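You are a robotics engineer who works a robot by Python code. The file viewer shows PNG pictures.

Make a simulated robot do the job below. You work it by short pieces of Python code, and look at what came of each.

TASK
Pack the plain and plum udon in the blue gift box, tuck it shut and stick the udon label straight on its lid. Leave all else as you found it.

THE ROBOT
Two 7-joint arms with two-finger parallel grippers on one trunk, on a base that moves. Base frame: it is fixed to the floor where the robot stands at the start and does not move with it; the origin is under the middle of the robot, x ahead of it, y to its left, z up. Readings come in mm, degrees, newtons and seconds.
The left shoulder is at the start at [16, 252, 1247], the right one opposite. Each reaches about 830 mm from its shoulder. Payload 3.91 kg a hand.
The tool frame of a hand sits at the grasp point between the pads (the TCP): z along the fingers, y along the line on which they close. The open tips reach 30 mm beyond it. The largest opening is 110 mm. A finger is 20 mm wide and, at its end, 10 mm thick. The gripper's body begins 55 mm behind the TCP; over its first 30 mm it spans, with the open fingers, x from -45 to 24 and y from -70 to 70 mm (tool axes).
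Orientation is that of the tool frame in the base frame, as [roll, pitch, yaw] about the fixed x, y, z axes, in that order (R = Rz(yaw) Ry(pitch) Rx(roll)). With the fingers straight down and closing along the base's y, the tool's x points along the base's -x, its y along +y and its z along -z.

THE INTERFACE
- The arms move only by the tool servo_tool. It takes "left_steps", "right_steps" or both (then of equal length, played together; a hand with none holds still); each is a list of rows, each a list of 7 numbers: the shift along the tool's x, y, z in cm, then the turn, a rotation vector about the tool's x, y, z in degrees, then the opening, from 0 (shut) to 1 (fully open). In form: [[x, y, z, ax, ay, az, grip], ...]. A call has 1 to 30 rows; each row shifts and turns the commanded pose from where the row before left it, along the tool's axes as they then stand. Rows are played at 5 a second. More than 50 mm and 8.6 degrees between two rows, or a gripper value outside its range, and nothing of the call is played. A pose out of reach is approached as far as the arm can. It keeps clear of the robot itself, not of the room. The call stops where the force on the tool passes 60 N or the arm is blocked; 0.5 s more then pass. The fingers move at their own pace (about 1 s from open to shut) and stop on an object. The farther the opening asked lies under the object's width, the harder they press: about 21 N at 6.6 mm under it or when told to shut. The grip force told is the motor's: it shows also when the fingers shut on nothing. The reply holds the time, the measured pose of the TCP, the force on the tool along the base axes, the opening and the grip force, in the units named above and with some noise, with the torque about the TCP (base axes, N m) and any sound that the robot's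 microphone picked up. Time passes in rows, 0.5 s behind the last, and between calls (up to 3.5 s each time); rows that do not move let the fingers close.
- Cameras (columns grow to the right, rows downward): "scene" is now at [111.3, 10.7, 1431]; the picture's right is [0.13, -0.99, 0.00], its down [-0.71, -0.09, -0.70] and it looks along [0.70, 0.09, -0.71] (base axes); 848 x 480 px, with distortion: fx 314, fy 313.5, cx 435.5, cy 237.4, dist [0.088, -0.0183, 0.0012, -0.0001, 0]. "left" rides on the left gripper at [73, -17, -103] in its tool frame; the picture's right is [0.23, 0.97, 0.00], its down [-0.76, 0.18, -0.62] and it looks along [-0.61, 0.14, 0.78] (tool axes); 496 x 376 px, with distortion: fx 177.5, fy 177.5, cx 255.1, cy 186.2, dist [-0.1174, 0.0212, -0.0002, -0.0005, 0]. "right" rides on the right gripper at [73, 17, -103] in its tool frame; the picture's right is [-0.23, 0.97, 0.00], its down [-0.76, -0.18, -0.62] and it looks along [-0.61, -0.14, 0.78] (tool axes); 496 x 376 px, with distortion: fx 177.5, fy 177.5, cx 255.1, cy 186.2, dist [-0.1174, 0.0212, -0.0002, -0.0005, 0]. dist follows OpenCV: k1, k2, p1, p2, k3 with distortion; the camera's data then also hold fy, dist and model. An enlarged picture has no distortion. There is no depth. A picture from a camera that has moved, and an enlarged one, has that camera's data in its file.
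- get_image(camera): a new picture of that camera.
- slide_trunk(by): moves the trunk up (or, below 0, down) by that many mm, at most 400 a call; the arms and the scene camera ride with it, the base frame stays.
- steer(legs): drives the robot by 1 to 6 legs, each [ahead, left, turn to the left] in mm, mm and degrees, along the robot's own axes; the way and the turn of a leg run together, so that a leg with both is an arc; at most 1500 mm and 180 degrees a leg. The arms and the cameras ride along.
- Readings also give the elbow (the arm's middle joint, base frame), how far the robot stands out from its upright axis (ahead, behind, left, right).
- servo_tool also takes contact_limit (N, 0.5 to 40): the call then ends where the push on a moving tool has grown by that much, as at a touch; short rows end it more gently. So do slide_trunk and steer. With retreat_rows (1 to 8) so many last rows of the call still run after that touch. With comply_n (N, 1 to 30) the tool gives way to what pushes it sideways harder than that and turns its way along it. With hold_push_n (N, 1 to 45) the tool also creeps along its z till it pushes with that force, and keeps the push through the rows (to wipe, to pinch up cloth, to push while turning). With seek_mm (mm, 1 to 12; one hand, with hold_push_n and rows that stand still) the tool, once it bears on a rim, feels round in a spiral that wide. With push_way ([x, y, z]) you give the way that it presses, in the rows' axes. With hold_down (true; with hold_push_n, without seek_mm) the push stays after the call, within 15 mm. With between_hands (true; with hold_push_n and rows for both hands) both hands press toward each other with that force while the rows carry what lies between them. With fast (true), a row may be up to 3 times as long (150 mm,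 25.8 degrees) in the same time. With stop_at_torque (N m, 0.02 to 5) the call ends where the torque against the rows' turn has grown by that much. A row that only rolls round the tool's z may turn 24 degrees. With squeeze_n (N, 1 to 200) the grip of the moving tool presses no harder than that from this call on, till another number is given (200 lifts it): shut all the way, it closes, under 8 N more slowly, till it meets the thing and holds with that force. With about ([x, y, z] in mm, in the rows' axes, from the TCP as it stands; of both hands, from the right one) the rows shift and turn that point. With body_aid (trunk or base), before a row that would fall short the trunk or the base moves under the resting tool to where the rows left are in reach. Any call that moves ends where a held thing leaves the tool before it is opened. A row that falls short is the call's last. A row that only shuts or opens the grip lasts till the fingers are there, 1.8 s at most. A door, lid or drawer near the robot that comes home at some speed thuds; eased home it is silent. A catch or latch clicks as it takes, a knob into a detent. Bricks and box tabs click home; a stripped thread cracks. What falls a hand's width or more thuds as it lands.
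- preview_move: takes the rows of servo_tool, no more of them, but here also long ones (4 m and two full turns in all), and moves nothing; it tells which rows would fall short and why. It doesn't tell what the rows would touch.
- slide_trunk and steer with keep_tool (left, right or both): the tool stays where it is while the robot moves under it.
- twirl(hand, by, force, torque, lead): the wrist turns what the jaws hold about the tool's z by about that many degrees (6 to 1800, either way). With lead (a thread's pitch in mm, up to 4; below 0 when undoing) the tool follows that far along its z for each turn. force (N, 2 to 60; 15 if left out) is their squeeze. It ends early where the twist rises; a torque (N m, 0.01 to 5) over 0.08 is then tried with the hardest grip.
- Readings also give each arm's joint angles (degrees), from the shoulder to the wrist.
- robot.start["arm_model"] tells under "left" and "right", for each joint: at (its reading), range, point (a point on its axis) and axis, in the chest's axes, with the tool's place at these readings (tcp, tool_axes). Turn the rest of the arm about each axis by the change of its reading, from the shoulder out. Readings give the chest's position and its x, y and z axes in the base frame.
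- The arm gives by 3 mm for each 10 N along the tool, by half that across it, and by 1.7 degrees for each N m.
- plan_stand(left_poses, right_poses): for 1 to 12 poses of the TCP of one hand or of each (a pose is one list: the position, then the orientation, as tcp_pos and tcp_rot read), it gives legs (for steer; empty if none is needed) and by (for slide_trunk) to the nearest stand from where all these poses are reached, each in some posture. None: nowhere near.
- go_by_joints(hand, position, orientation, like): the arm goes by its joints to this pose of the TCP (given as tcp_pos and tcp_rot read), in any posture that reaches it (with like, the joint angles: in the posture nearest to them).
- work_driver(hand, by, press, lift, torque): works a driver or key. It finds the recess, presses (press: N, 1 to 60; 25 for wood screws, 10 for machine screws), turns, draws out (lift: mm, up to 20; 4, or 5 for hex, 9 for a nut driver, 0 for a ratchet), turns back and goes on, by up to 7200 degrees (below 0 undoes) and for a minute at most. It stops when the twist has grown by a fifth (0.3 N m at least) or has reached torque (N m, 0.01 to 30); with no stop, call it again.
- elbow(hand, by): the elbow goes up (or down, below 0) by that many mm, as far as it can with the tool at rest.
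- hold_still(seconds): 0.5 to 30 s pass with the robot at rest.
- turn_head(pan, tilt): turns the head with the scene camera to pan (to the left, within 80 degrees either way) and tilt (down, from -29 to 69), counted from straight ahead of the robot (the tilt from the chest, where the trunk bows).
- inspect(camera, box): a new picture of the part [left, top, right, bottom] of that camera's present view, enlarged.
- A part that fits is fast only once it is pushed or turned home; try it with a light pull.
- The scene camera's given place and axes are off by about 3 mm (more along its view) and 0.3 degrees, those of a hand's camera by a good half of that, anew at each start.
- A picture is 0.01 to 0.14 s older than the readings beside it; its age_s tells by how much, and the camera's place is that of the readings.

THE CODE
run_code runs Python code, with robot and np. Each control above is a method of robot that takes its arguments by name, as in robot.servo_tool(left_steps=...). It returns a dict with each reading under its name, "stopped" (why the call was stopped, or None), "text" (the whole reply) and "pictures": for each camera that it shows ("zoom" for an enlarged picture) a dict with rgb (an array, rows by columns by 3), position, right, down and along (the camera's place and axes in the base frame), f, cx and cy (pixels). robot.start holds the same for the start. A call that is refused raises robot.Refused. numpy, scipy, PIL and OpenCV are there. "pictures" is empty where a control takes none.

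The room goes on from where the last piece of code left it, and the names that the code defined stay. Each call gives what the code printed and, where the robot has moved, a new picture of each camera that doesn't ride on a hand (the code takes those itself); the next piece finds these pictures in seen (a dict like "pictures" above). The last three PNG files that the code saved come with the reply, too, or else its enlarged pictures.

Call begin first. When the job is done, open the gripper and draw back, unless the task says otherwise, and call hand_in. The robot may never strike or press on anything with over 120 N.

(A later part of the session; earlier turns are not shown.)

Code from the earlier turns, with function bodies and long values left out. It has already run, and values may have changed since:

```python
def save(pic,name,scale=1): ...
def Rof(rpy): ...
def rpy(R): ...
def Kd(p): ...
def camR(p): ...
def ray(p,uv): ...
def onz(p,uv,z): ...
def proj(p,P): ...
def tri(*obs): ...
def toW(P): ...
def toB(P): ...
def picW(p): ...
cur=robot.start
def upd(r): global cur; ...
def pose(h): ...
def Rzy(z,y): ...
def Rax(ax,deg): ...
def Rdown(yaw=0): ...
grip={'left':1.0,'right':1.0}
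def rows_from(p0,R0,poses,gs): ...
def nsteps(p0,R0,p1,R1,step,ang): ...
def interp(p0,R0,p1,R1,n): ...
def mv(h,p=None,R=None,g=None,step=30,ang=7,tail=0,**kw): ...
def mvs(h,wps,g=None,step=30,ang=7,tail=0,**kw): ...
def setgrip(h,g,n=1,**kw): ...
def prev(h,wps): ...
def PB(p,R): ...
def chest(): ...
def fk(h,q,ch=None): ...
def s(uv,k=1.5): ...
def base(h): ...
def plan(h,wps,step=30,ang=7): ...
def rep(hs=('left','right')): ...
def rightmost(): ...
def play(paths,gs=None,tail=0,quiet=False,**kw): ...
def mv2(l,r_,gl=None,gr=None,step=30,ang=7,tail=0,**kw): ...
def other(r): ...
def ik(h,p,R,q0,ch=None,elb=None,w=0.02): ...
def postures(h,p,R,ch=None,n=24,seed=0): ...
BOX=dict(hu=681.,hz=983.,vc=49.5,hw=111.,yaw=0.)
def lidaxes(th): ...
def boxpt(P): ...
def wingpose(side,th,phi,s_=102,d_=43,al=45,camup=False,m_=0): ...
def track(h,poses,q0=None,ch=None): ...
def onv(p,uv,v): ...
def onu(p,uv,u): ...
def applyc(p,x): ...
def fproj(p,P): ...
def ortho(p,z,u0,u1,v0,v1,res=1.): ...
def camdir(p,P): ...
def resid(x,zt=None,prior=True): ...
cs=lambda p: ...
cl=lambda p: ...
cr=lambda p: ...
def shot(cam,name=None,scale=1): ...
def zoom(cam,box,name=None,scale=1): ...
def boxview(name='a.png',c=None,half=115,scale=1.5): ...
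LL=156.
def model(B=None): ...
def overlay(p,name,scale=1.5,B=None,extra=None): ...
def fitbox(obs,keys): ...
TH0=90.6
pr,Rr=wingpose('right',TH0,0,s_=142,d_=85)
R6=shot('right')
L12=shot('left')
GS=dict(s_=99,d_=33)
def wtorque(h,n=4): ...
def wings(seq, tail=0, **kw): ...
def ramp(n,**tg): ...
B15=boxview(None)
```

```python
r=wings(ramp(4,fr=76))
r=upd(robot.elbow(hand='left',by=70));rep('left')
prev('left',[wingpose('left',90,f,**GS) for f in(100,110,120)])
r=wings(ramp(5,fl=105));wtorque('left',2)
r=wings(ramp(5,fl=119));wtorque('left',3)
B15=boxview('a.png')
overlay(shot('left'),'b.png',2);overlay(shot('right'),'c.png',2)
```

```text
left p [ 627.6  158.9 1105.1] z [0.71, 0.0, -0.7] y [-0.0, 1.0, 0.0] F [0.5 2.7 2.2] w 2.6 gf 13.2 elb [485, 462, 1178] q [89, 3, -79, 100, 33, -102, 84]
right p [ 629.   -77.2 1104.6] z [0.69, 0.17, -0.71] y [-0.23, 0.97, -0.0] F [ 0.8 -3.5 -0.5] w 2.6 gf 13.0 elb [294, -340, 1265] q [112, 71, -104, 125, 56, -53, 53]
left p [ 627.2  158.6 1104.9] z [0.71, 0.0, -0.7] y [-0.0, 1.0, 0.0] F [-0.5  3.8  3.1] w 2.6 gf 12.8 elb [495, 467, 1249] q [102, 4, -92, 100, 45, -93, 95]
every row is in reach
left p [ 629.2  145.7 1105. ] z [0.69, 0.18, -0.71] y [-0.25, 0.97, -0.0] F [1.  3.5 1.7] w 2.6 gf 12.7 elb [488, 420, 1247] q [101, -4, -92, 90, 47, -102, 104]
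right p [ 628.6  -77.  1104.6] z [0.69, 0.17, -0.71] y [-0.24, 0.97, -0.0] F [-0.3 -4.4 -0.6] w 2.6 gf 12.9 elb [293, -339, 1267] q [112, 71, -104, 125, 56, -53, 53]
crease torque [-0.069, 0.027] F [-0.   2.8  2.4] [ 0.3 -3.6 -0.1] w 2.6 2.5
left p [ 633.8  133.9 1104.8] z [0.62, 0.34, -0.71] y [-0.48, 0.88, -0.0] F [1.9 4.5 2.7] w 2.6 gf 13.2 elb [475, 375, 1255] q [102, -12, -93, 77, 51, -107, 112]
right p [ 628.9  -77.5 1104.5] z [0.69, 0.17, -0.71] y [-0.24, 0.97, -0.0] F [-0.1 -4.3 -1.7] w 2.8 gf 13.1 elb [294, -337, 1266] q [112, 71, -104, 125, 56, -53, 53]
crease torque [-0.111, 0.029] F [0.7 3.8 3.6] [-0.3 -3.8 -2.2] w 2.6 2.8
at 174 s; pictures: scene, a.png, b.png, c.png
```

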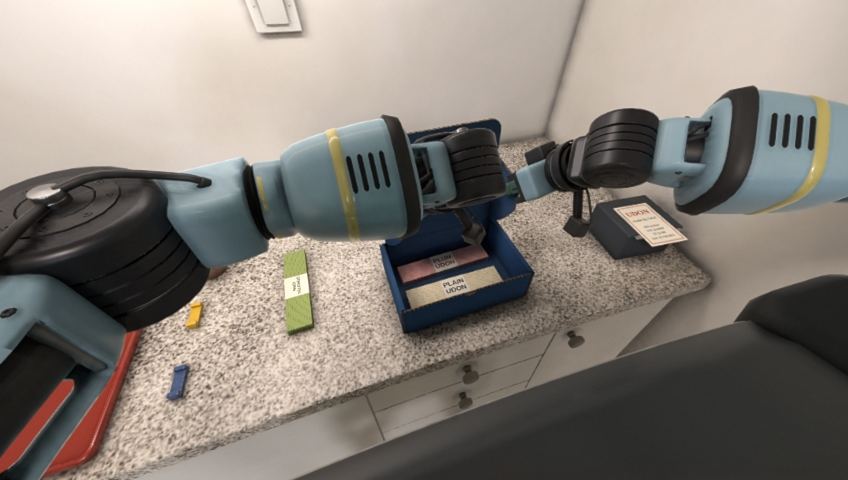

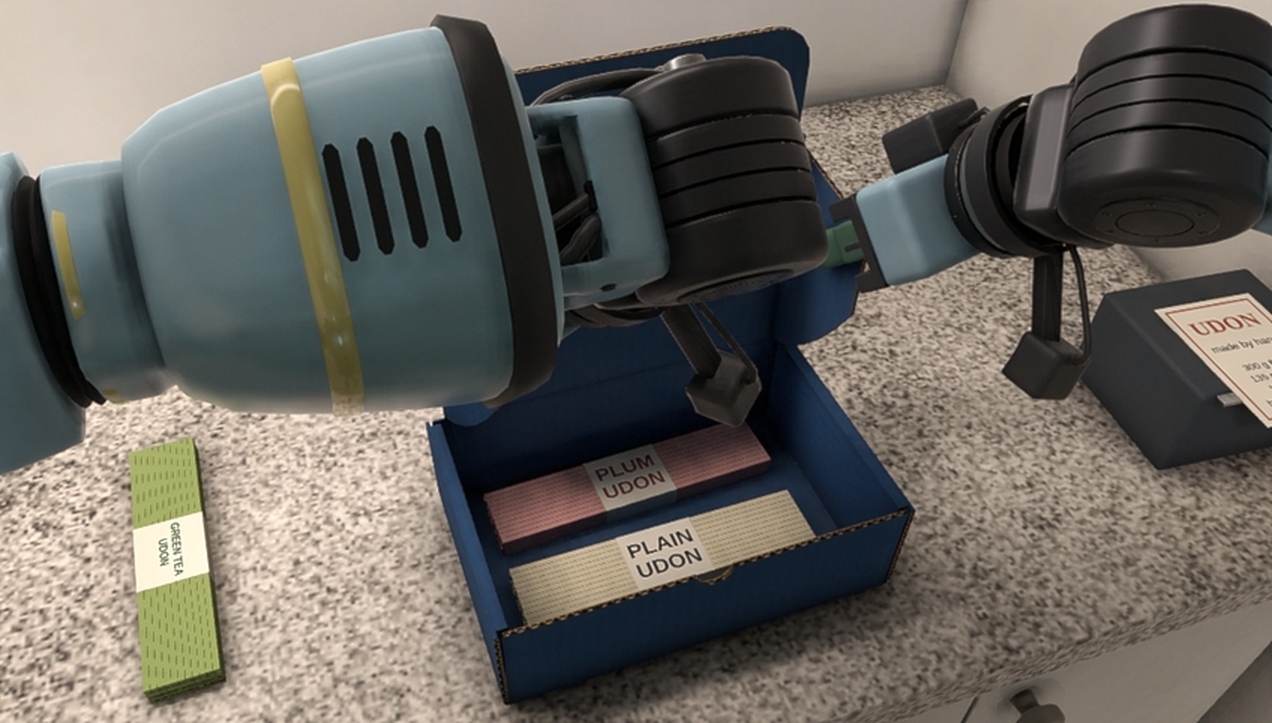

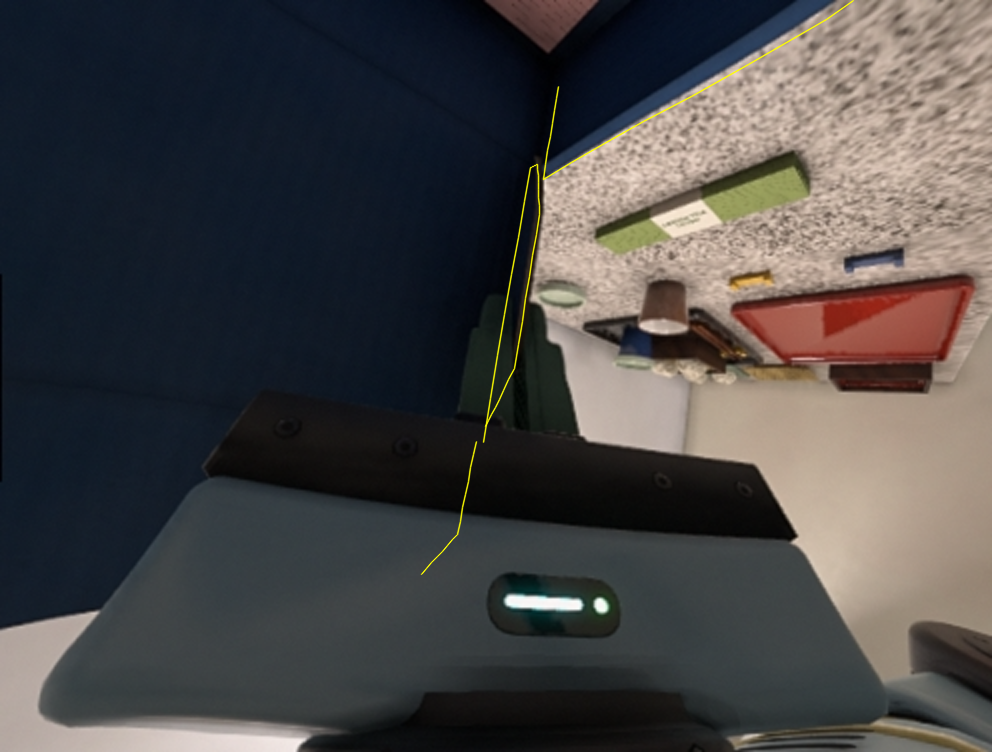

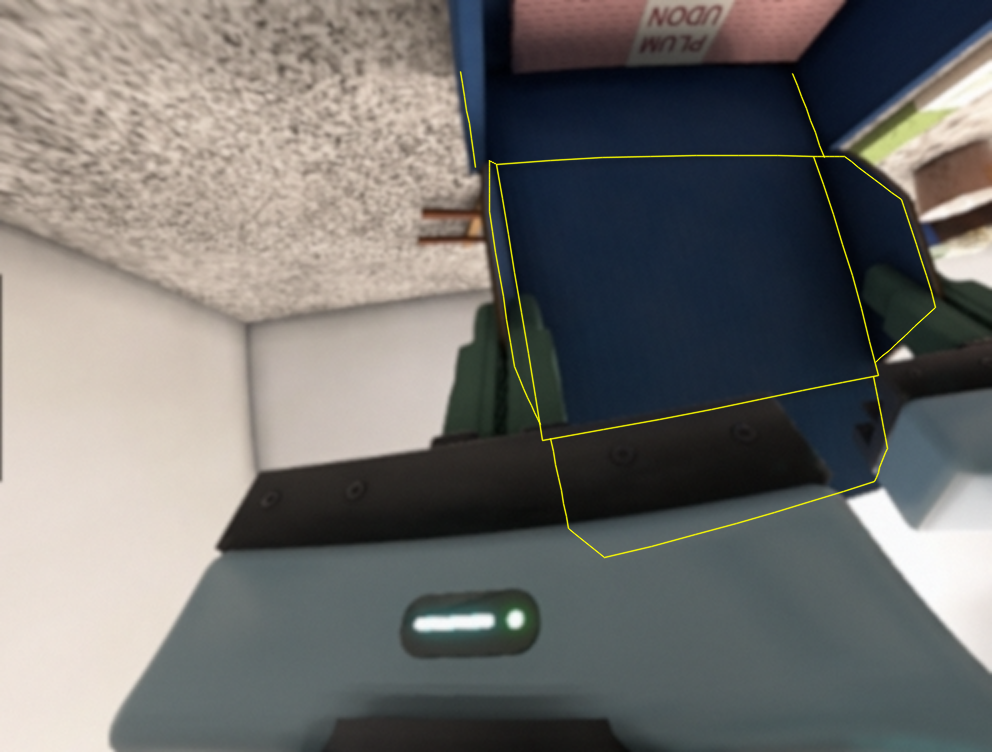

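```python
for f in(105,95,82):
    r=wings(ramp(4,fl=f),quiet=True);print(f,r['stopped']);wtorque('left',4)
prev('right',[wingpose('right',90,f,**GS) for f in(90,100,110,120)])
r=wings(ramp(9,fr=104));wtorque('left',2)
r=wings(ramp(5,fr=119));wtorque('left',4)
for f in(105,95,88):
    r=wings(ramp(4,fr=f),quiet=True);print(f,r['stopped']);wtorque('left',4)
B15=boxview('a.png')
```

```text
105 None
crease torque [-0.041, 0.043] F [0.3 2.5 0.4] [ 0.4 -3.2 -1.1] w 2.6 2.7
95 None
crease torque [-0.034, 0.032] F [-0.3  1.8  0.1] [ 0.2 -2.3 -1.3] w 2.6 2.7
82 None
crease torque [-0.02, 0.043] F [-0.5  2.4  0.1] [-0.1 -2.1 -1.8] w 2.6 2.7
every row is in reach
left p [ 628.6  167.5 1106.3] z [0.7, -0.1, -0.71] y [0.14, 0.99, 0.0] F [ 0.9  0.8 -0.1] w 2.6 gf 12.7 elb [487, 498, 1267] q [104, 9, -95, 104, 47, -84, 91]
right p [ 631.1  -49.7 1105. ] z [0.68, -0.17, -0.71] y [0.24, 0.97, -0.0] F [ 0.9 -1.3 -0.4] w 2.7 gf 13.3 elb [364, -294, 1274] q [109, 56, -102, 126, 46, -81, 90]
crease torque [0.006, 0.05] F [0.5 1.  0.8] [ 0.1 -1.3 -0.1] w 2.6 2.7
left p [ 628.7  167.4 1106.4] z [0.7, -0.1, -0.71] y [0.15, 0.99, 0.0] F [ 0.2  0.3 -0.2] w 2.6 gf 12.6 elb [493, 491, 1266] q [105, 9, -95, 104, 48, -84, 91]
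right p [ 636.9  -36.8 1104.3] z [0.62, -0.34, -0.71] y [0.48, 0.87, -0.0] F [ 0.6  0.8 -1.1] w 2.8 gf 13.0 elb [407, -259, 1276] q [110, 47, -102, 122, 49, -94, 104]
crease torque [0.014, 0.081] F [ 0. -0.  0.] [ 0.3  0.  -0.1] w 2.6 2.8
105 None
crease torque [0.006, 0.057] F [ 0.2  0.  -0.3] [ 0.   0.5 -0.2] w 2.6 2.4
95 None
crease torque [-0.011, 0.004] F [ 0.1 -0.  -0.2] [0.6 0.2 0.2] w 2.6 2.4
88 None
crease torque [-0.01, 0.036] F [-0.2  0.2 -0.2] [ 0.8 -0.  -0. ] w 2.6 2.4
at 199 s; pictures: scene, a.png
```

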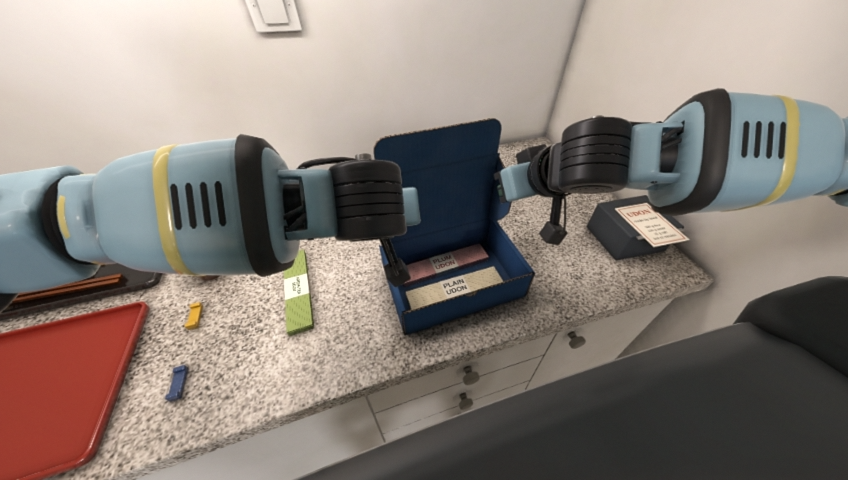

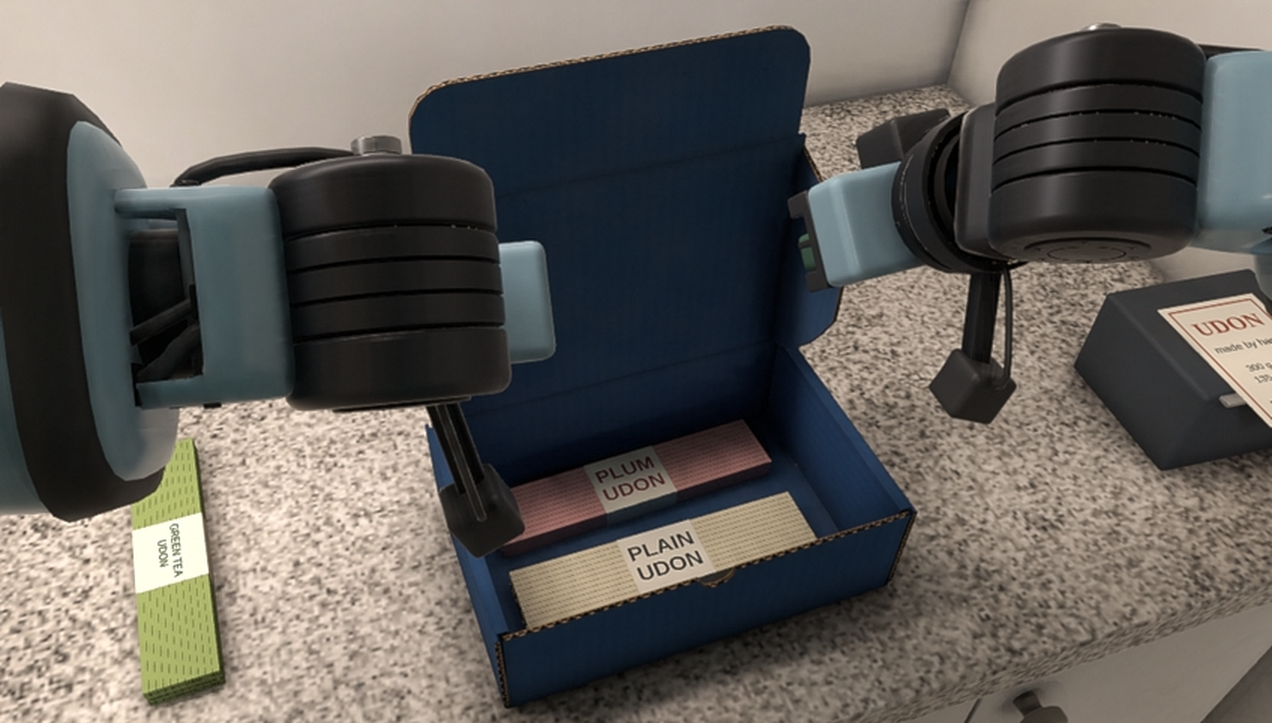

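```python
setgrip('right',0.45,n=3)
upd(robot.hold_still(seconds=4))
R7=shot('right');overlay(R7,'a.png',2)
R7z=zoom('right',[190,50,320,215],'b.png',2)
B16=boxview('c.png')
```

```text
right p [ 629.9  -65.6 1105.4] z [0.71, 0.02, -0.71] y [-0.04, 1.0, -0.0] Fm [0.2 0.  0.2] w 49.2 gf 0.1 elb [321, -324, 1270] q [112, 66, -103, 127, 49, -65, 71]
at 205 s; pictures: scene, a.png, b.png, c.png
```

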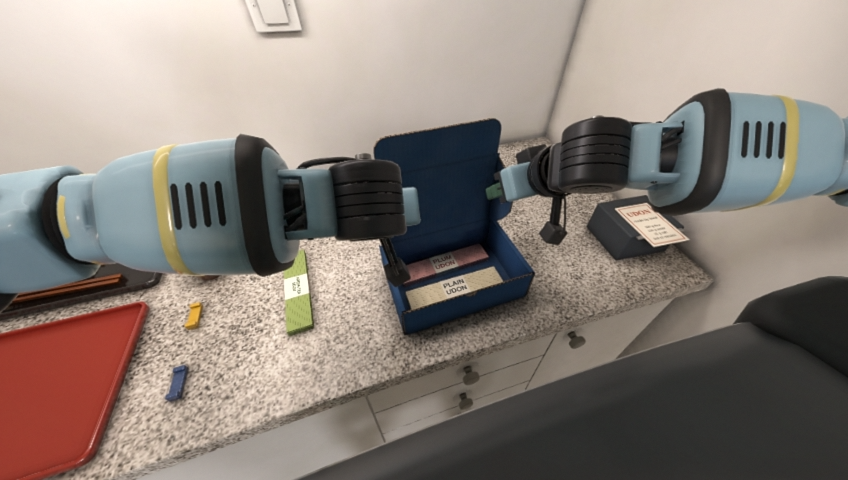

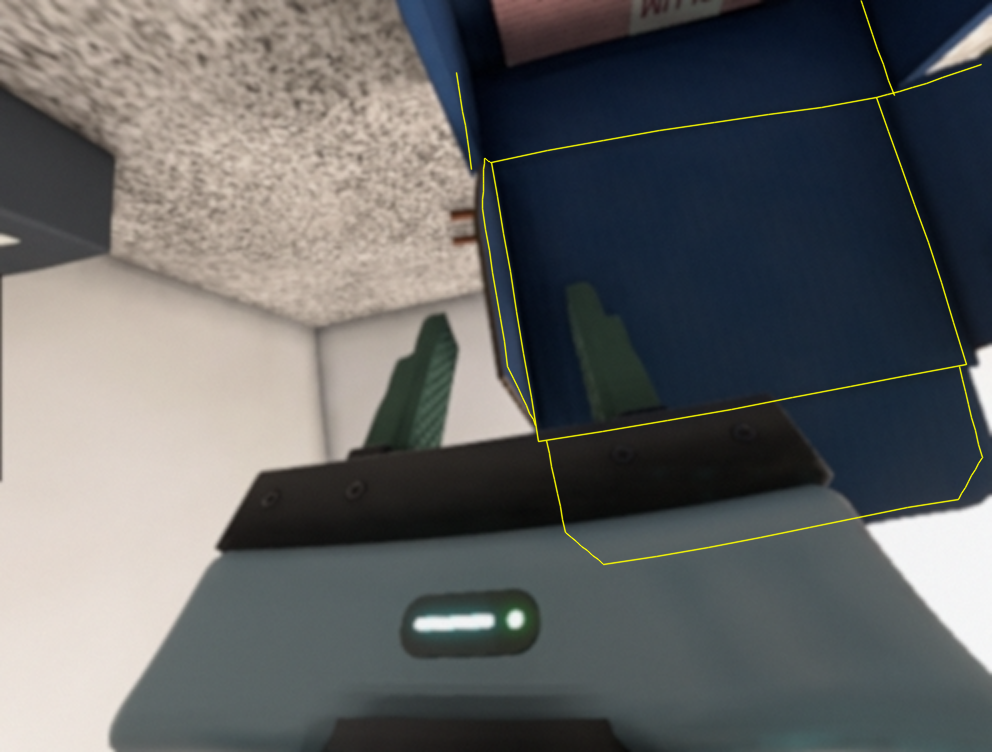

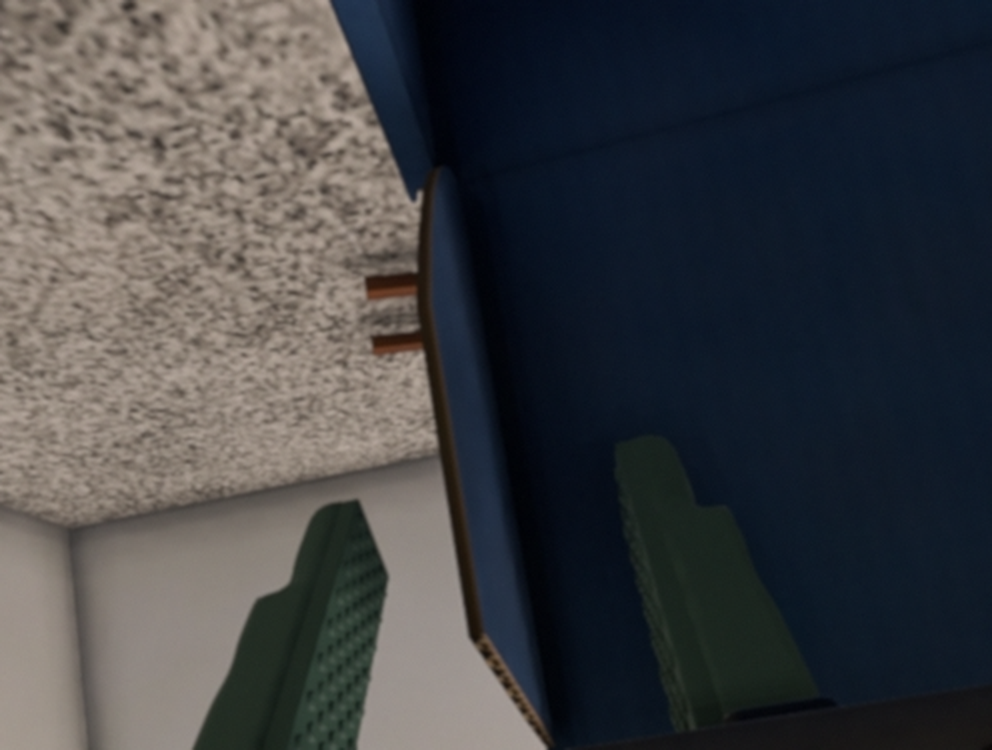

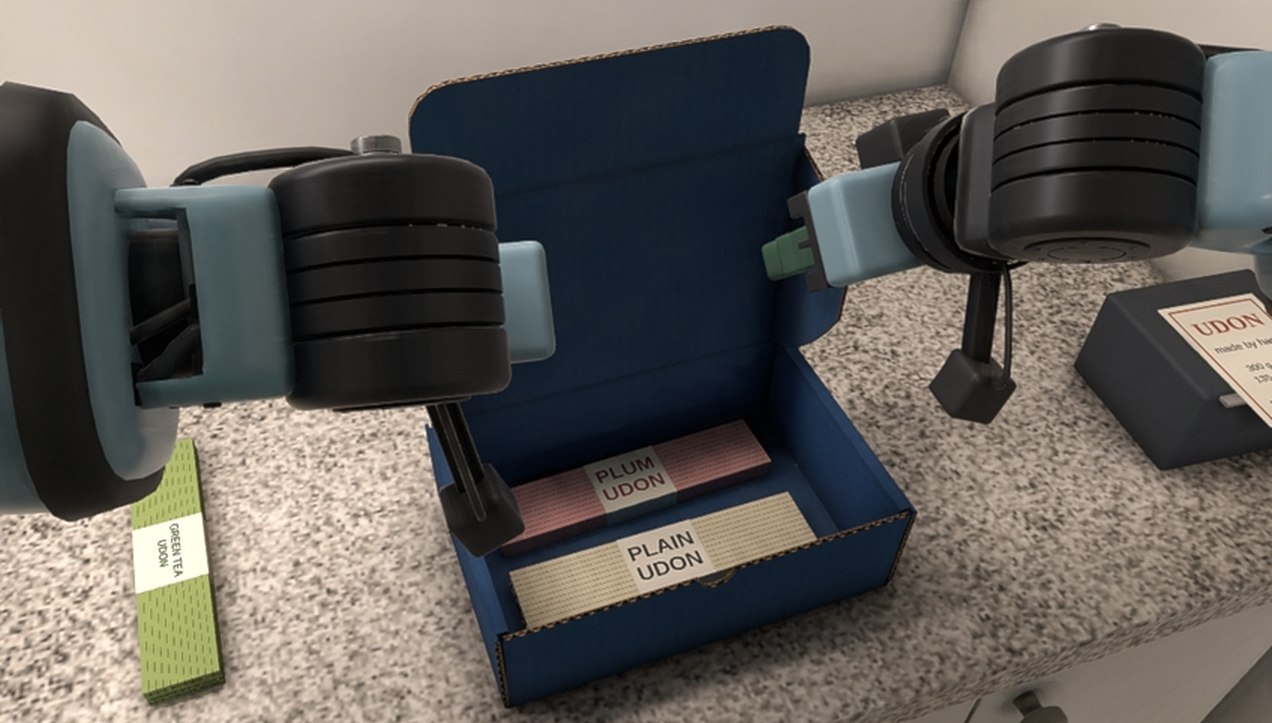

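```python
setgrip('right',0.0,n=3,squeeze_n=15)
r=wings(ramp(3,fl=80,fr=80),quiet=True)
for f in(60,45,32):
    r=wings(ramp(5,fl=f,fr=f),quiet=True);print(f,r['stopped']);wtorque('left',5)
for f in(55,75,91):
    r=wings(ramp(6,fl=f,fr=f),quiet=True);print(f,r['stopped']);wtorque('left',5)
rep()
B15=boxview('a.png')
```

```text
right p [ 630.   -65.6 1105.4] z [0.71, 0.02, -0.71] y [-0.04, 1.0, -0.0] Fm [-0.1 -0.1  0. ] w 2.3 gf 13.1 elb [321, -324, 1270] q [112, 66, -103, 127, 49, -65, 71]
60 None
crease torque [0.011, -0.041] F [-0.1  0.  -0. ] [-0.   0.4  0.1] w 2.6 2.3
45 None
crease torque [0.054, -0.049] F [-0.2 -1.4  0.2] [0.4 0.1 2.2] w 2.6 2.3
32 None
crease torque [0.056, -0.035] F [-0.7 -1.9  0.2] [0.7 0.5 1.5] w 2.6 2.3
55 None
crease torque [-0.037, 0.015] F [0.5 0.3 2.5] [ 0.1 -0.   0.4] w 2.4 2.5
75 None
crease torque [-0.054, 0.039] F [0.1 1.7 2.7] [ 0.3 -0.5  0.1] w 2.4 2.5
91 None
crease torque [-0.049, 0.074] F [0.4 0.9 0. ] [-0.4 -0.3 -0.1] w 2.4 2.8
left p [ 628.   157.9 1106.5] z [0.7, 0.01, -0.71] y [-0.01, 1.0, 0.0] Fm [ 0.6  0.3 -0.3] w 2.4 gf 12.6 elb [493, 463, 1271] q [106, 4, -95, 99, 49, -90, 98]
right p [ 627.9  -63.9 1105. ] z [0.71, -0.01, -0.7] y [0.01, 1.0, -0.0] Fm [-0.4 -0.4  0.1] w 2.8 gf 13.2 elb [330, -321, 1275] q [114, 64, -106, 128, 48, -67, 76]
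at 232 s; pictures: scene, a.png
```

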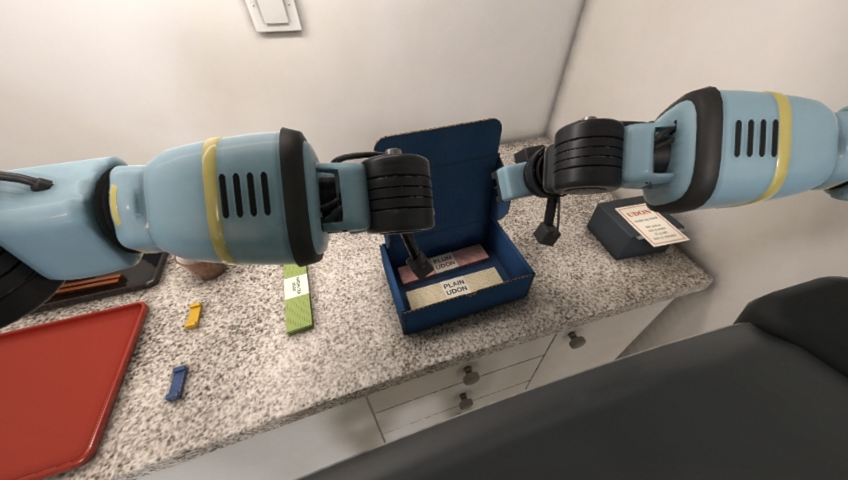

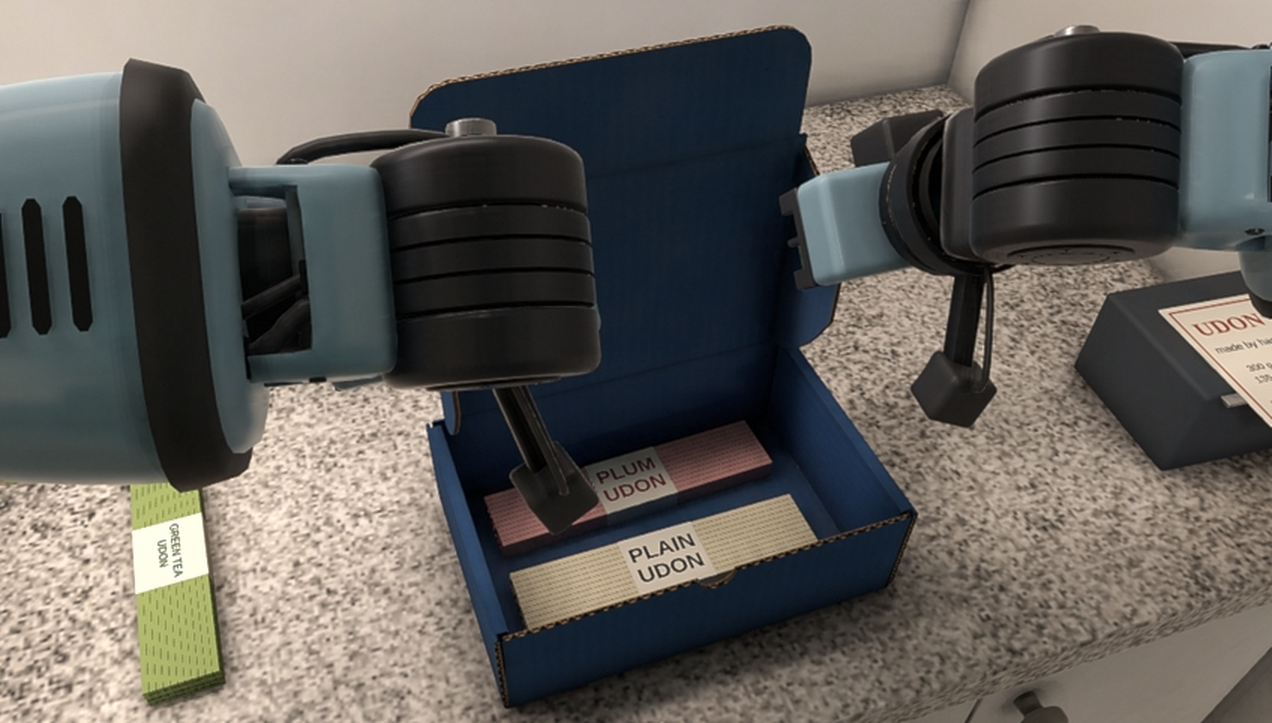

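```python
BOXh=dict(BOX)
fitbox([(B15,1.5,dict(FTL=(498,637),FBL=(507,706),FTR=(916,511),FBR=(890,583),lidR=(806,134),BTL=(428,424)))],['hu','vc','yaw','th'])
c,A=chest()
for du in(-80,-120):
  for h in('left','right'):
    print(h,du)
    track(h,[wingpose(h,90,91,**GS)]+[wingpose(h,t,91,s_=103,d_=38,al=70) for t in(90,75,60,45,32)],ch=(c+[du,0,0],A))
```

```text
{'hu': 680.5, 'hz': 983.5, 'vc': 43.4, 'hw': 112.0, 'yaw': 1.8, 'th': 90.8, 'fl': np.float64(91.0), 'fr': np.float64(91.0), 'ps': 0.0, 'al': 45} res [0.7 0.1 0.4 0.9 1.  0.6]
left -80
   [ 623.  153. 1104.] [105, 1, -96, 82, 49, -82, 89] 0.0 0.0 elb [ 411.  444. 1263.]
   [ 629.  153. 1115.] [101, -5, -80, 60, 66, -91, 66] 0.0 0.0 elb [ 407.  412. 1250.]
   [ 597.  152. 1098.] [99, 1, -85, 82, 52, -90, 83] 0.0 0.0 elb [ 411.  446. 1233.]
   [ 570.  151. 1073.] [96, 2, -93, 95, 35, -92, 96] 0.0 0.0 elb [ 410.  453. 1214.]
   [ 550.  151. 1042.] [93, 0, -104, 99, 17, -97, 107] 0.0 0.0 elb [ 407.  444. 1192.]
   [ 540.  150. 1012.] [89, -3, -113, 97, 2, -101, 115] 0.0 0.0 elb [ 400.  426. 1167.]
right -80
   [ 630.  -69. 1104.] [112, 56, -106, 110, 53, -58, 66] 0.0 0.0 elb [ 286. -294. 1279.]
   [ 636.  -69. 1115.] [114, 47, -100, 90, 85, -74, 44] 0.0 0.0 elb [ 324. -255. 1294.]
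   [ 603.  -70. 1098.] [110, 57, -100, 110, 64, -65, 59] 0.0 0.0 elb [ 283. -296. 1274.]
   [ 577.  -71. 1073.] [102, 64, -101, 123, 36, -60, 76] 0.0 0.0 elb [ 251. -320. 1243.]
   [ 557.  -72. 1042.] [90, 67, -102, 128, 3, -59, 93] 0.0 0.0 elb [ 231. -329. 1208.]
   [ 547.  -72. 1012.] [79, 66, -104, 126, -26, -63, 109] 0.0 0.0 elb [ 227. -325. 1177.]
left -120
   [ 623.  153. 1104.] [103, -2, -94, 71, 49, -77, 82] 0.0 0.0 elb [ 370.  431. 1255.]
   [ 629.  153. 1115.] [100, -12, -73, 43, 60, -89, 55] 0.0 0.0 elb [ 359.  375. 1245.]
   [ 597.  152. 1098.] [94, -2, -79, 72, 46, -89, 73] 0.0 0.0 elb [ 368.  429. 1213.]
   [ 570.  151. 1073.] [91, 1, -87, 87, 29, -89, 87] 0.0 0.0 elb [ 366.  449. 1187.]
   [ 550.  151. 1042.] [87, 2, -96, 92, 11, -91, 98] 0.0 0.0 elb [ 361.  450. 1162.]
   [ 540.  150. 1012.] [84, 0, -106, 90, -5, -94, 107] 0.0 0.0 elb [ 353.  440. 1138.]
right -120
   [ 630.  -69. 1104.] [111, 51, -105, 100, 56, -55, 62] 0.0 0.0 elb [ 267. -275. 1278.]
   [ 636.  -69. 1115.] [112, 41, -100, 78, 87, -73, 38] 0.0 0.0 elb [ 306. -229. 1292.]
   [ 603.  -70. 1098.] [109, 52, -100, 100, 67, -63, 54] 0.0 0.0 elb [ 265. -278. 1273.]
   [ 577.  -71. 1073.] [101, 60, -99, 114, 39, -57, 72] 0.0 0.0 elb [ 232. -306. 1241.]
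   [ 557.  -72. 1042.] [89, 63, -98, 121, 6, -56, 91] 0.0 0.0 elb [ 210. -317. 1203.]
   [ 547.  -72. 1012.] [78, 62, -99, 119, -23, -58, 107] 0.0 0.0 elb [ 203. -314. 1169.]
at 232 s; pictures: none, as the robot has not moved
```

```python
r=other(robot.steer(legs=[[-95,-15,0]],keep_tool='both'));rep();print(rightmost(),toW([*cur['robot x, y, heading'][:2],0]))
upd(robot.turn_head(pan=-15,tilt=42))
La=zoom('left',[200,0,340,150]);Ra=zoom('right',[170,0,310,150])
def bright(p,g=0.6):
    q=dict(p);q['rgb']=(255*(p['rgb']/255.)**g).astype(np.uint8);return q
overlay(bright(La),'a.png',2);overlay(bright(Ra),'b.png',2)
B17=boxview(None);overlay(bright(B17),'c.png')
```

```text
left p [ 627.2  158.6 1105.5] z [0.7, 0.01, -0.71] y [-0.01, 1.0, 0.0] F [-1.1  0.2  0.2] w 2.4 gf 12.5 elb [393, 448, 1265] q [104, 4, -96, 81, 50, -78, 84]
right p [ 628.   -65.1 1103.6] z [0.7, -0.01, -0.71] y [0.02, 1.0, 0.0] F [-1.7 -0.6  0.6] w 2.8 gf 12.6 elb [288, -294, 1283] q [112, 51, -105, 106, 53, -60, 70]
-359.40754772484684 [ 45.9 207.6   0. ]
at 236 s; pictures: scene, a.png, b.png, c.png
```

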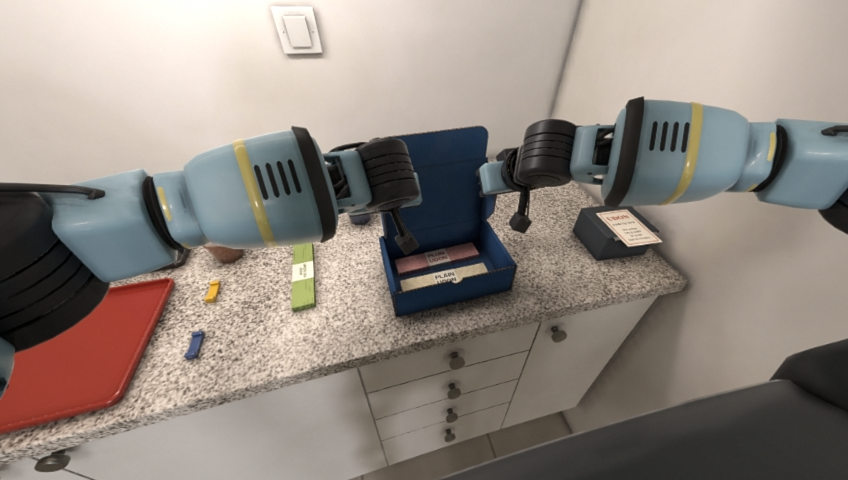

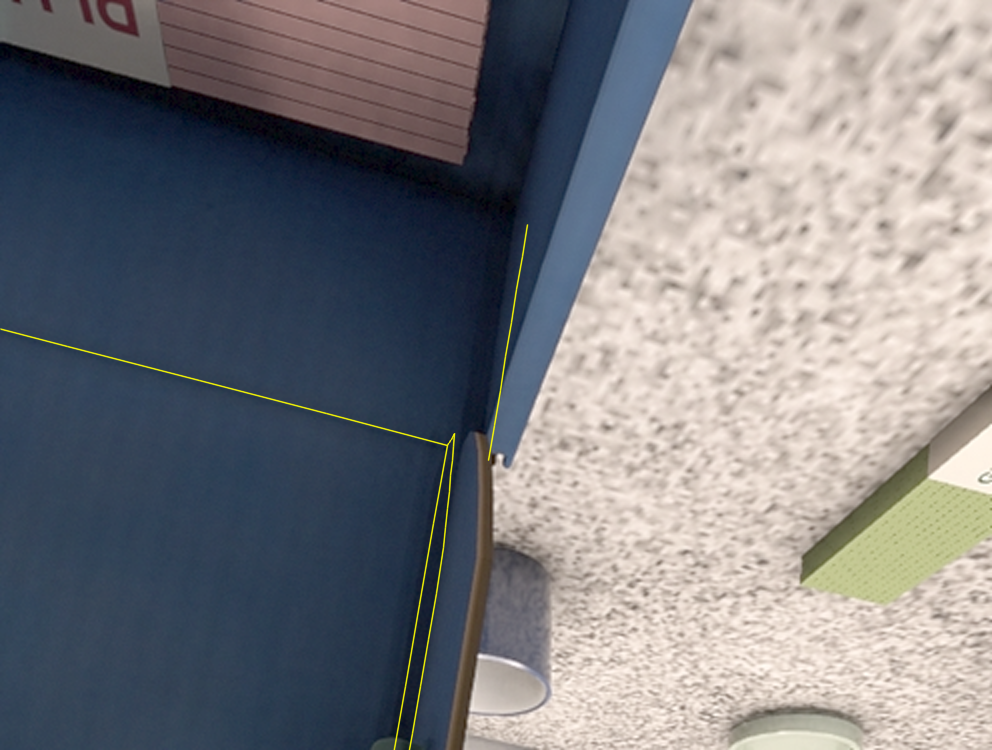

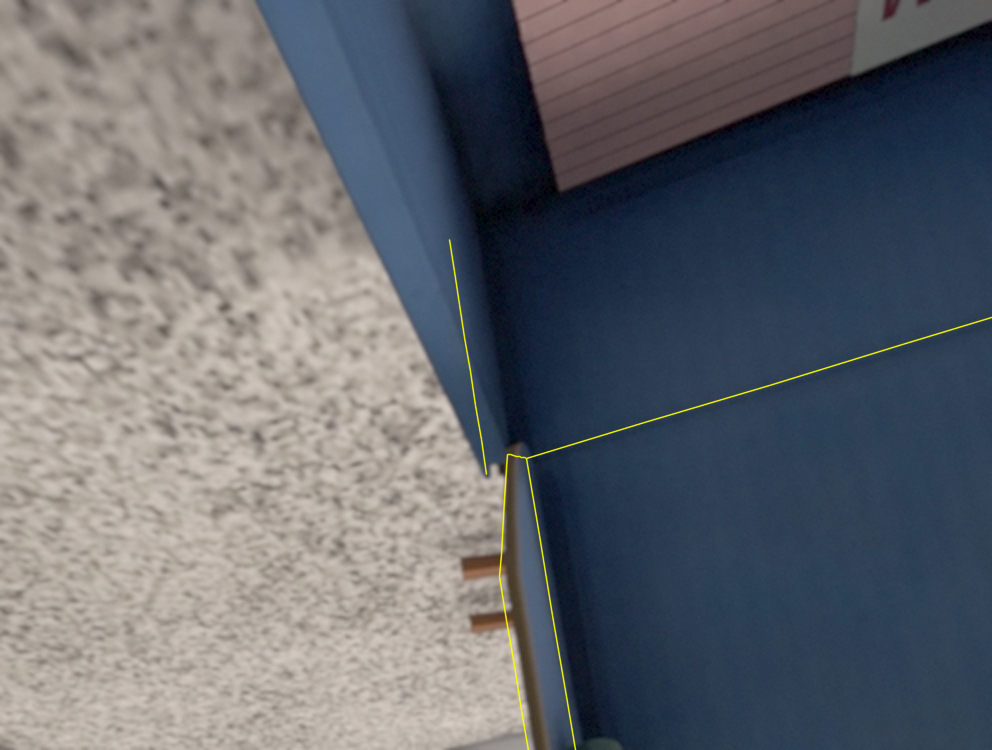

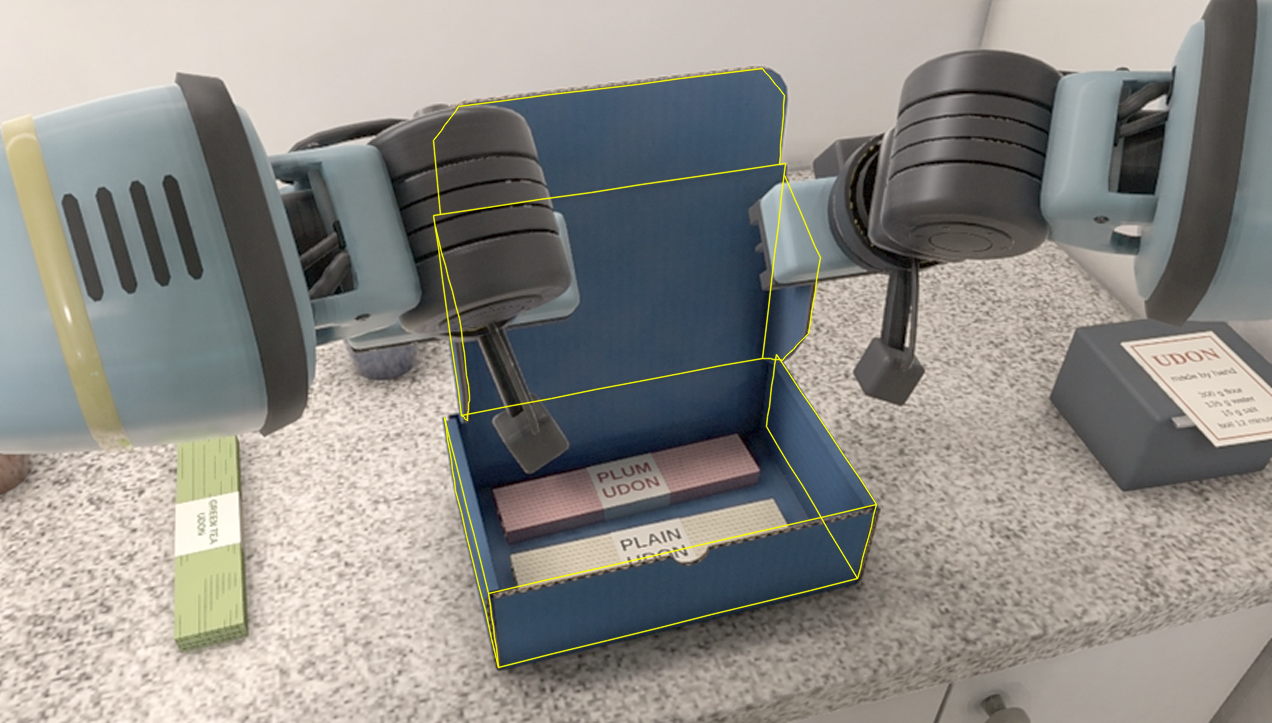

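```python
print('L wall inner',onz(La,s((627,0),2),984),onz(La,s((497,435),2),984),'outer',onz(La,s((692,0),2),984),onz(La,s((510,465),2),984))
print('L wing low',onz(La,s((484,548),2),1051.5),onu(La,s((484,548),2),617),onu(La,s((456,748),2),617),'mid',onu(La,s((480,440),2),655))
print('R wall outer',onz(Ra,s((257,0),2),984),onz(Ra,s((486,476),2),984),'inner',onz(Ra,s((316,0),2),984),onz(Ra,s((503,460),2),984))
print('R wing low',onz(Ra,s((514,565),2),1051.5),onu(Ra,s((514,565),2),620),onu(Ra,s((538,748),2),620),'mid',onu(Ra,s((513,455),2),655))
```

```text
L wall inner [585. 162. 984.] [668.6 166.9 984. ] outer [582.6 170.6 984. ] [677.4 173.1 984. ]
L wing low [ 613.4  159.  1051.5] [ 617.   159.6 1049.1] [ 617.   160.4 1085.1] mid [655. 161. 998.]
R wall outer [584.3 -83.4 984. ] [686.2 -80.3 984. ] inner [586.4 -75.7 984. ] [682.1 -74.3 984. ]
R wing low [ 620.9  -66.3 1051.5] [ 620.   -66.2 1052.1] [ 620.   -67.1 1084.7] mid [ 655.   -67.9 1004.7]
at 236 s; pictures: none, as the robot has not moved
```

```python
BW=126.3
BOX.update(vc=46.2,yaw=1.7,hw=114.2,hu=681.,th=90.5,fl=92.,fr=92.)
GS2=dict(s_=103,d_=37)
for h in('left','right'):
    setgrip(h,0.08,n=2)
    r=mvs(h,[wingpose(h,90.5,92,s_=99+4*t,d_=33+4*t,al=45+25*t) for t in np.arange(1,7)/6],tail=1)
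    setgrip(h,0.0,n=3,squeeze_n=15)
GS=GS2;BOX['al']=70
wtorque('left',2)
overlay(bright(shot('left')),'a.png',2);overlay(bright(shot('right')),'b.png',2)
B17=boxview(None);overlay(bright(B17),'c.png')
```

```text
left p [ 627.4  159.  1105.5] z [0.7, 0.01, -0.71] y [-0.01, 1.0, 0.0] Fm [0.  0.8 0.2] w 9.1 gf 0.6 elb [393, 448, 1265] q [104, 4, -96, 81, 50, -78, 84]
left p [ 631.5  156.4 1115.2] z [0.34, 0.02, -0.94] y [-0.06, 1.0, 0.0] F [-0.5 -0.  -0.7] w 9.1 gf 0.4 elb [390, 401, 1264] q [104, -4, -85, 56, 72, -87, 63]
left p [ 631.4  156.  1115.1] z [0.34, 0.02, -0.94] y [-0.06, 1.0, 0.0] Fm [-0.2 -0.4  0.2] w 2.3 gf 12.6 elb [390, 401, 1264] q [104, -4, -85, 56, 72, -87, 64]
right p [ 628.2  -65.5 1103.4] z [0.71, -0.01, -0.71] y [0.01, 1.0, 0.0] Fm [ 0.3 -0.4  0.2] w 8.9 gf 0.7 elb [287, -290, 1278] q [112, 52, -105, 106, 52, -60, 70]
right p [ 636.7  -67.1 1117.1] z [0.34, -0.0, -0.94] y [0.0, 1.0, -0.0] F [ 0.8 -1.1 -0.2] w 8.9 gf 0.2 elb [322, -249, 1302] q [114, 42, -101, 85, 86, -74, 44]
right p [ 636.5  -66.7 1117.6] z [0.33, 0.0, -0.94] y [-0.0, 1.0, 0.0] Fm [-0.4  1.6 -0.2] w 2.5 gf 12.6 elb [325, -248, 1303] q [114, 42, -101, 84, 87, -74, 43]
crease torque [-0.057, 0.037] F [ 0.6 -1.5  0.1] [-0.9  2.7 -0.2] w 2.6 2.8
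at 244 s; pictures: scene, a.png, b.png, c.png
```

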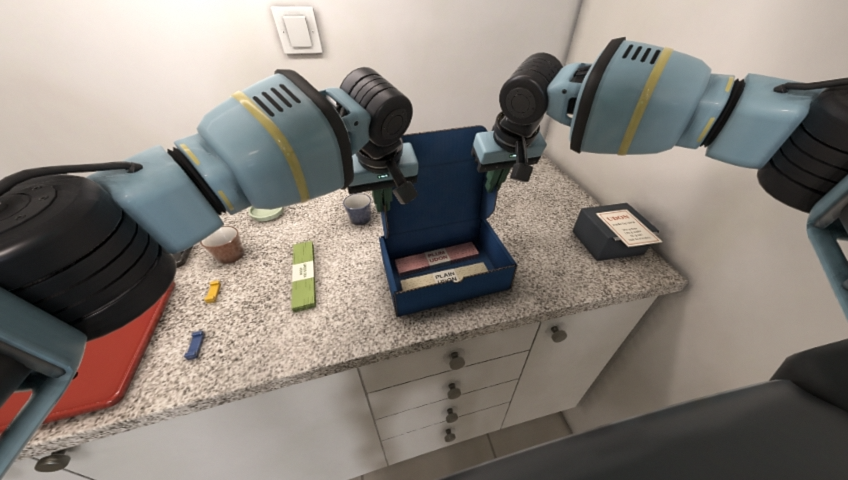

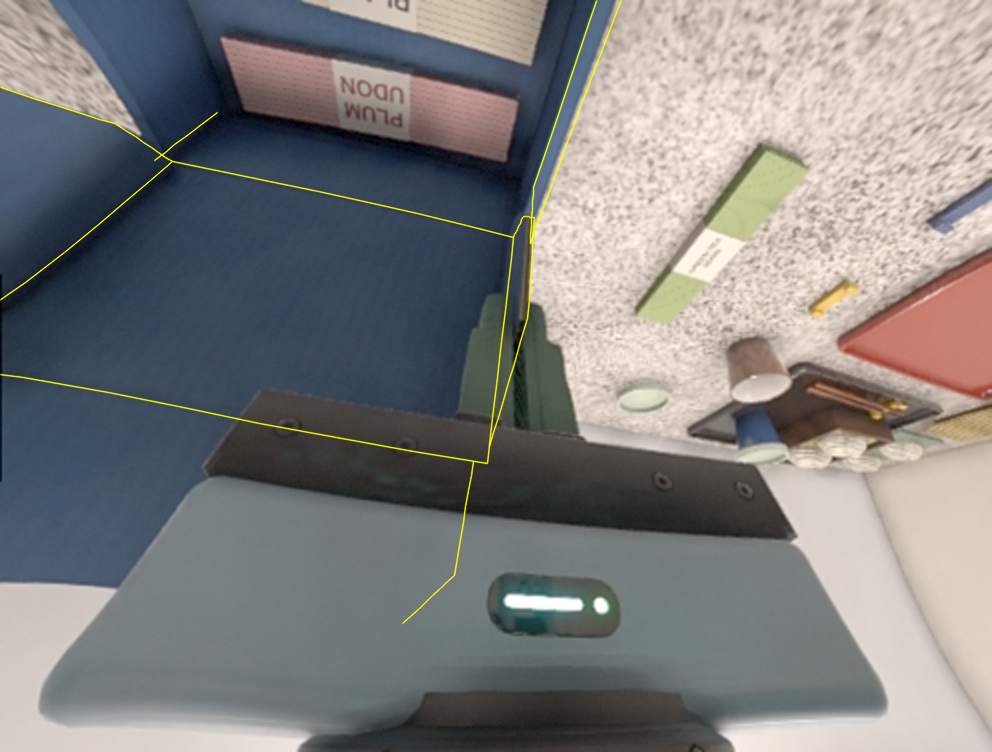

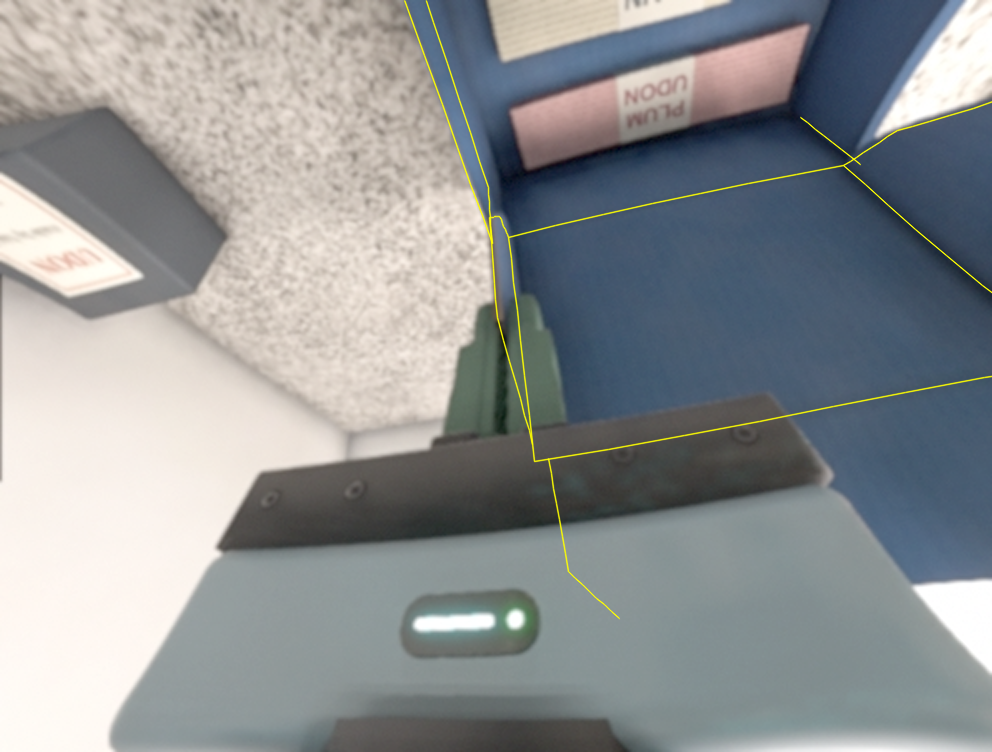

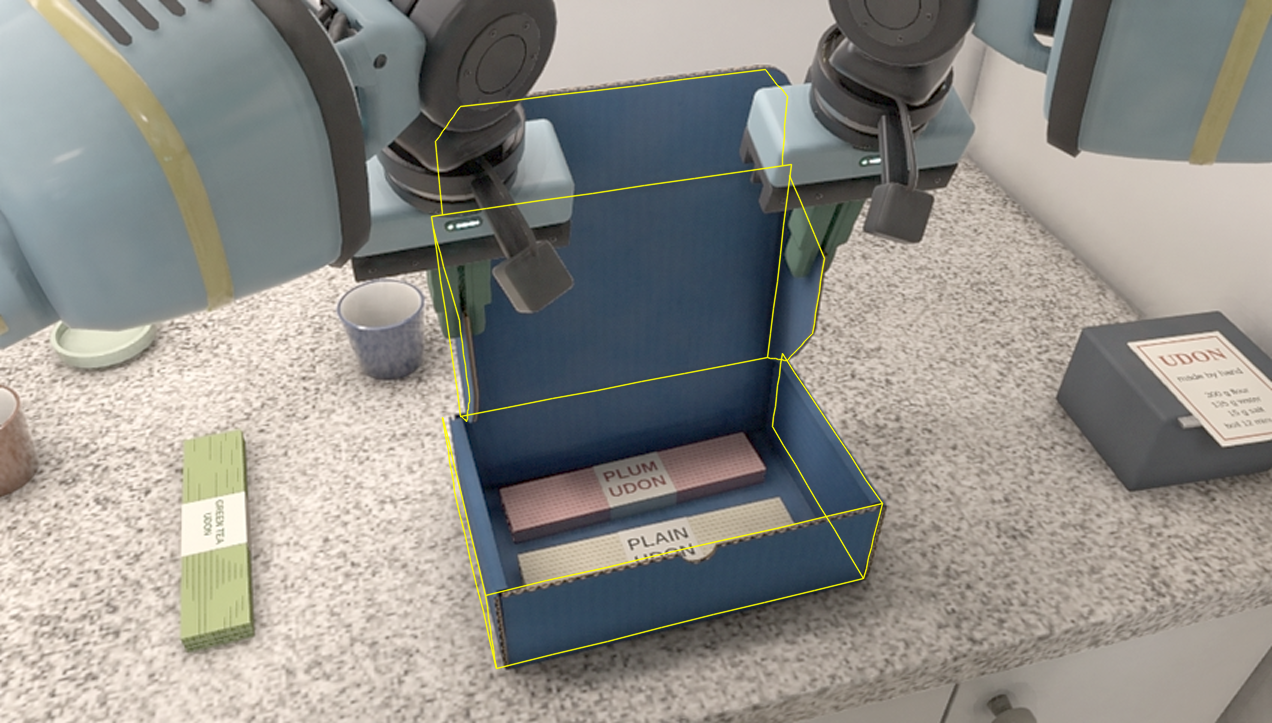

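```python
BW=125.
for t in(80,68,55):
    r=wings(ramp(5,th=t,hw=113.4),quiet=True);print(t,r['stopped']);wtorque('left',1)
    if r['stopped'] or max(np.abs(cur['left_mean force']).max(),np.abs(cur['right_mean force']).max())>10:break
rep()
overlay(bright(shot('left')),'a.png',2);overlay(bright(shot('right')),'b.png',2)
B17=boxview(None);overlay(bright(B17),'c.png')
```

```text
80 None
crease torque [-0.059, 0.055] F [ 0.4 -0.5  0.5] [0.4 0.3 2.7] w 2.6 2.8
68 None
crease torque [-0.054, 0.062] F [ 1.3 -0.7  0.6] [-1.9  0.2  3.2] w 2.6 2.8
55 None
crease torque [-0.098, 0.048] F [0.8 0.4 2.4] [-0.6 -0.5  1.6] w 2.6 2.8
left p [ 562.8  153.1 1065.4] z [0.82, 0.04, -0.57] y [-0.06, 1.0, -0.02] Fm [0.8 0.4 2.4] w 2.6 gf 12.2 elb [395, 447, 1243] q [102, 3, -103, 97, 34, -87, 106]
right p [ 569.   -68.3 1065.8] z [0.82, 0.01, -0.57] y [0.0, 1.0, 0.02] Fm [-0.6 -0.5  1.6] w 2.8 gf 13.1 elb [253, -322, 1248] q [104, 60, -107, 122, 26, -60, 87]
at 250 s; pictures: scene, a.png, b.png, c.png
```

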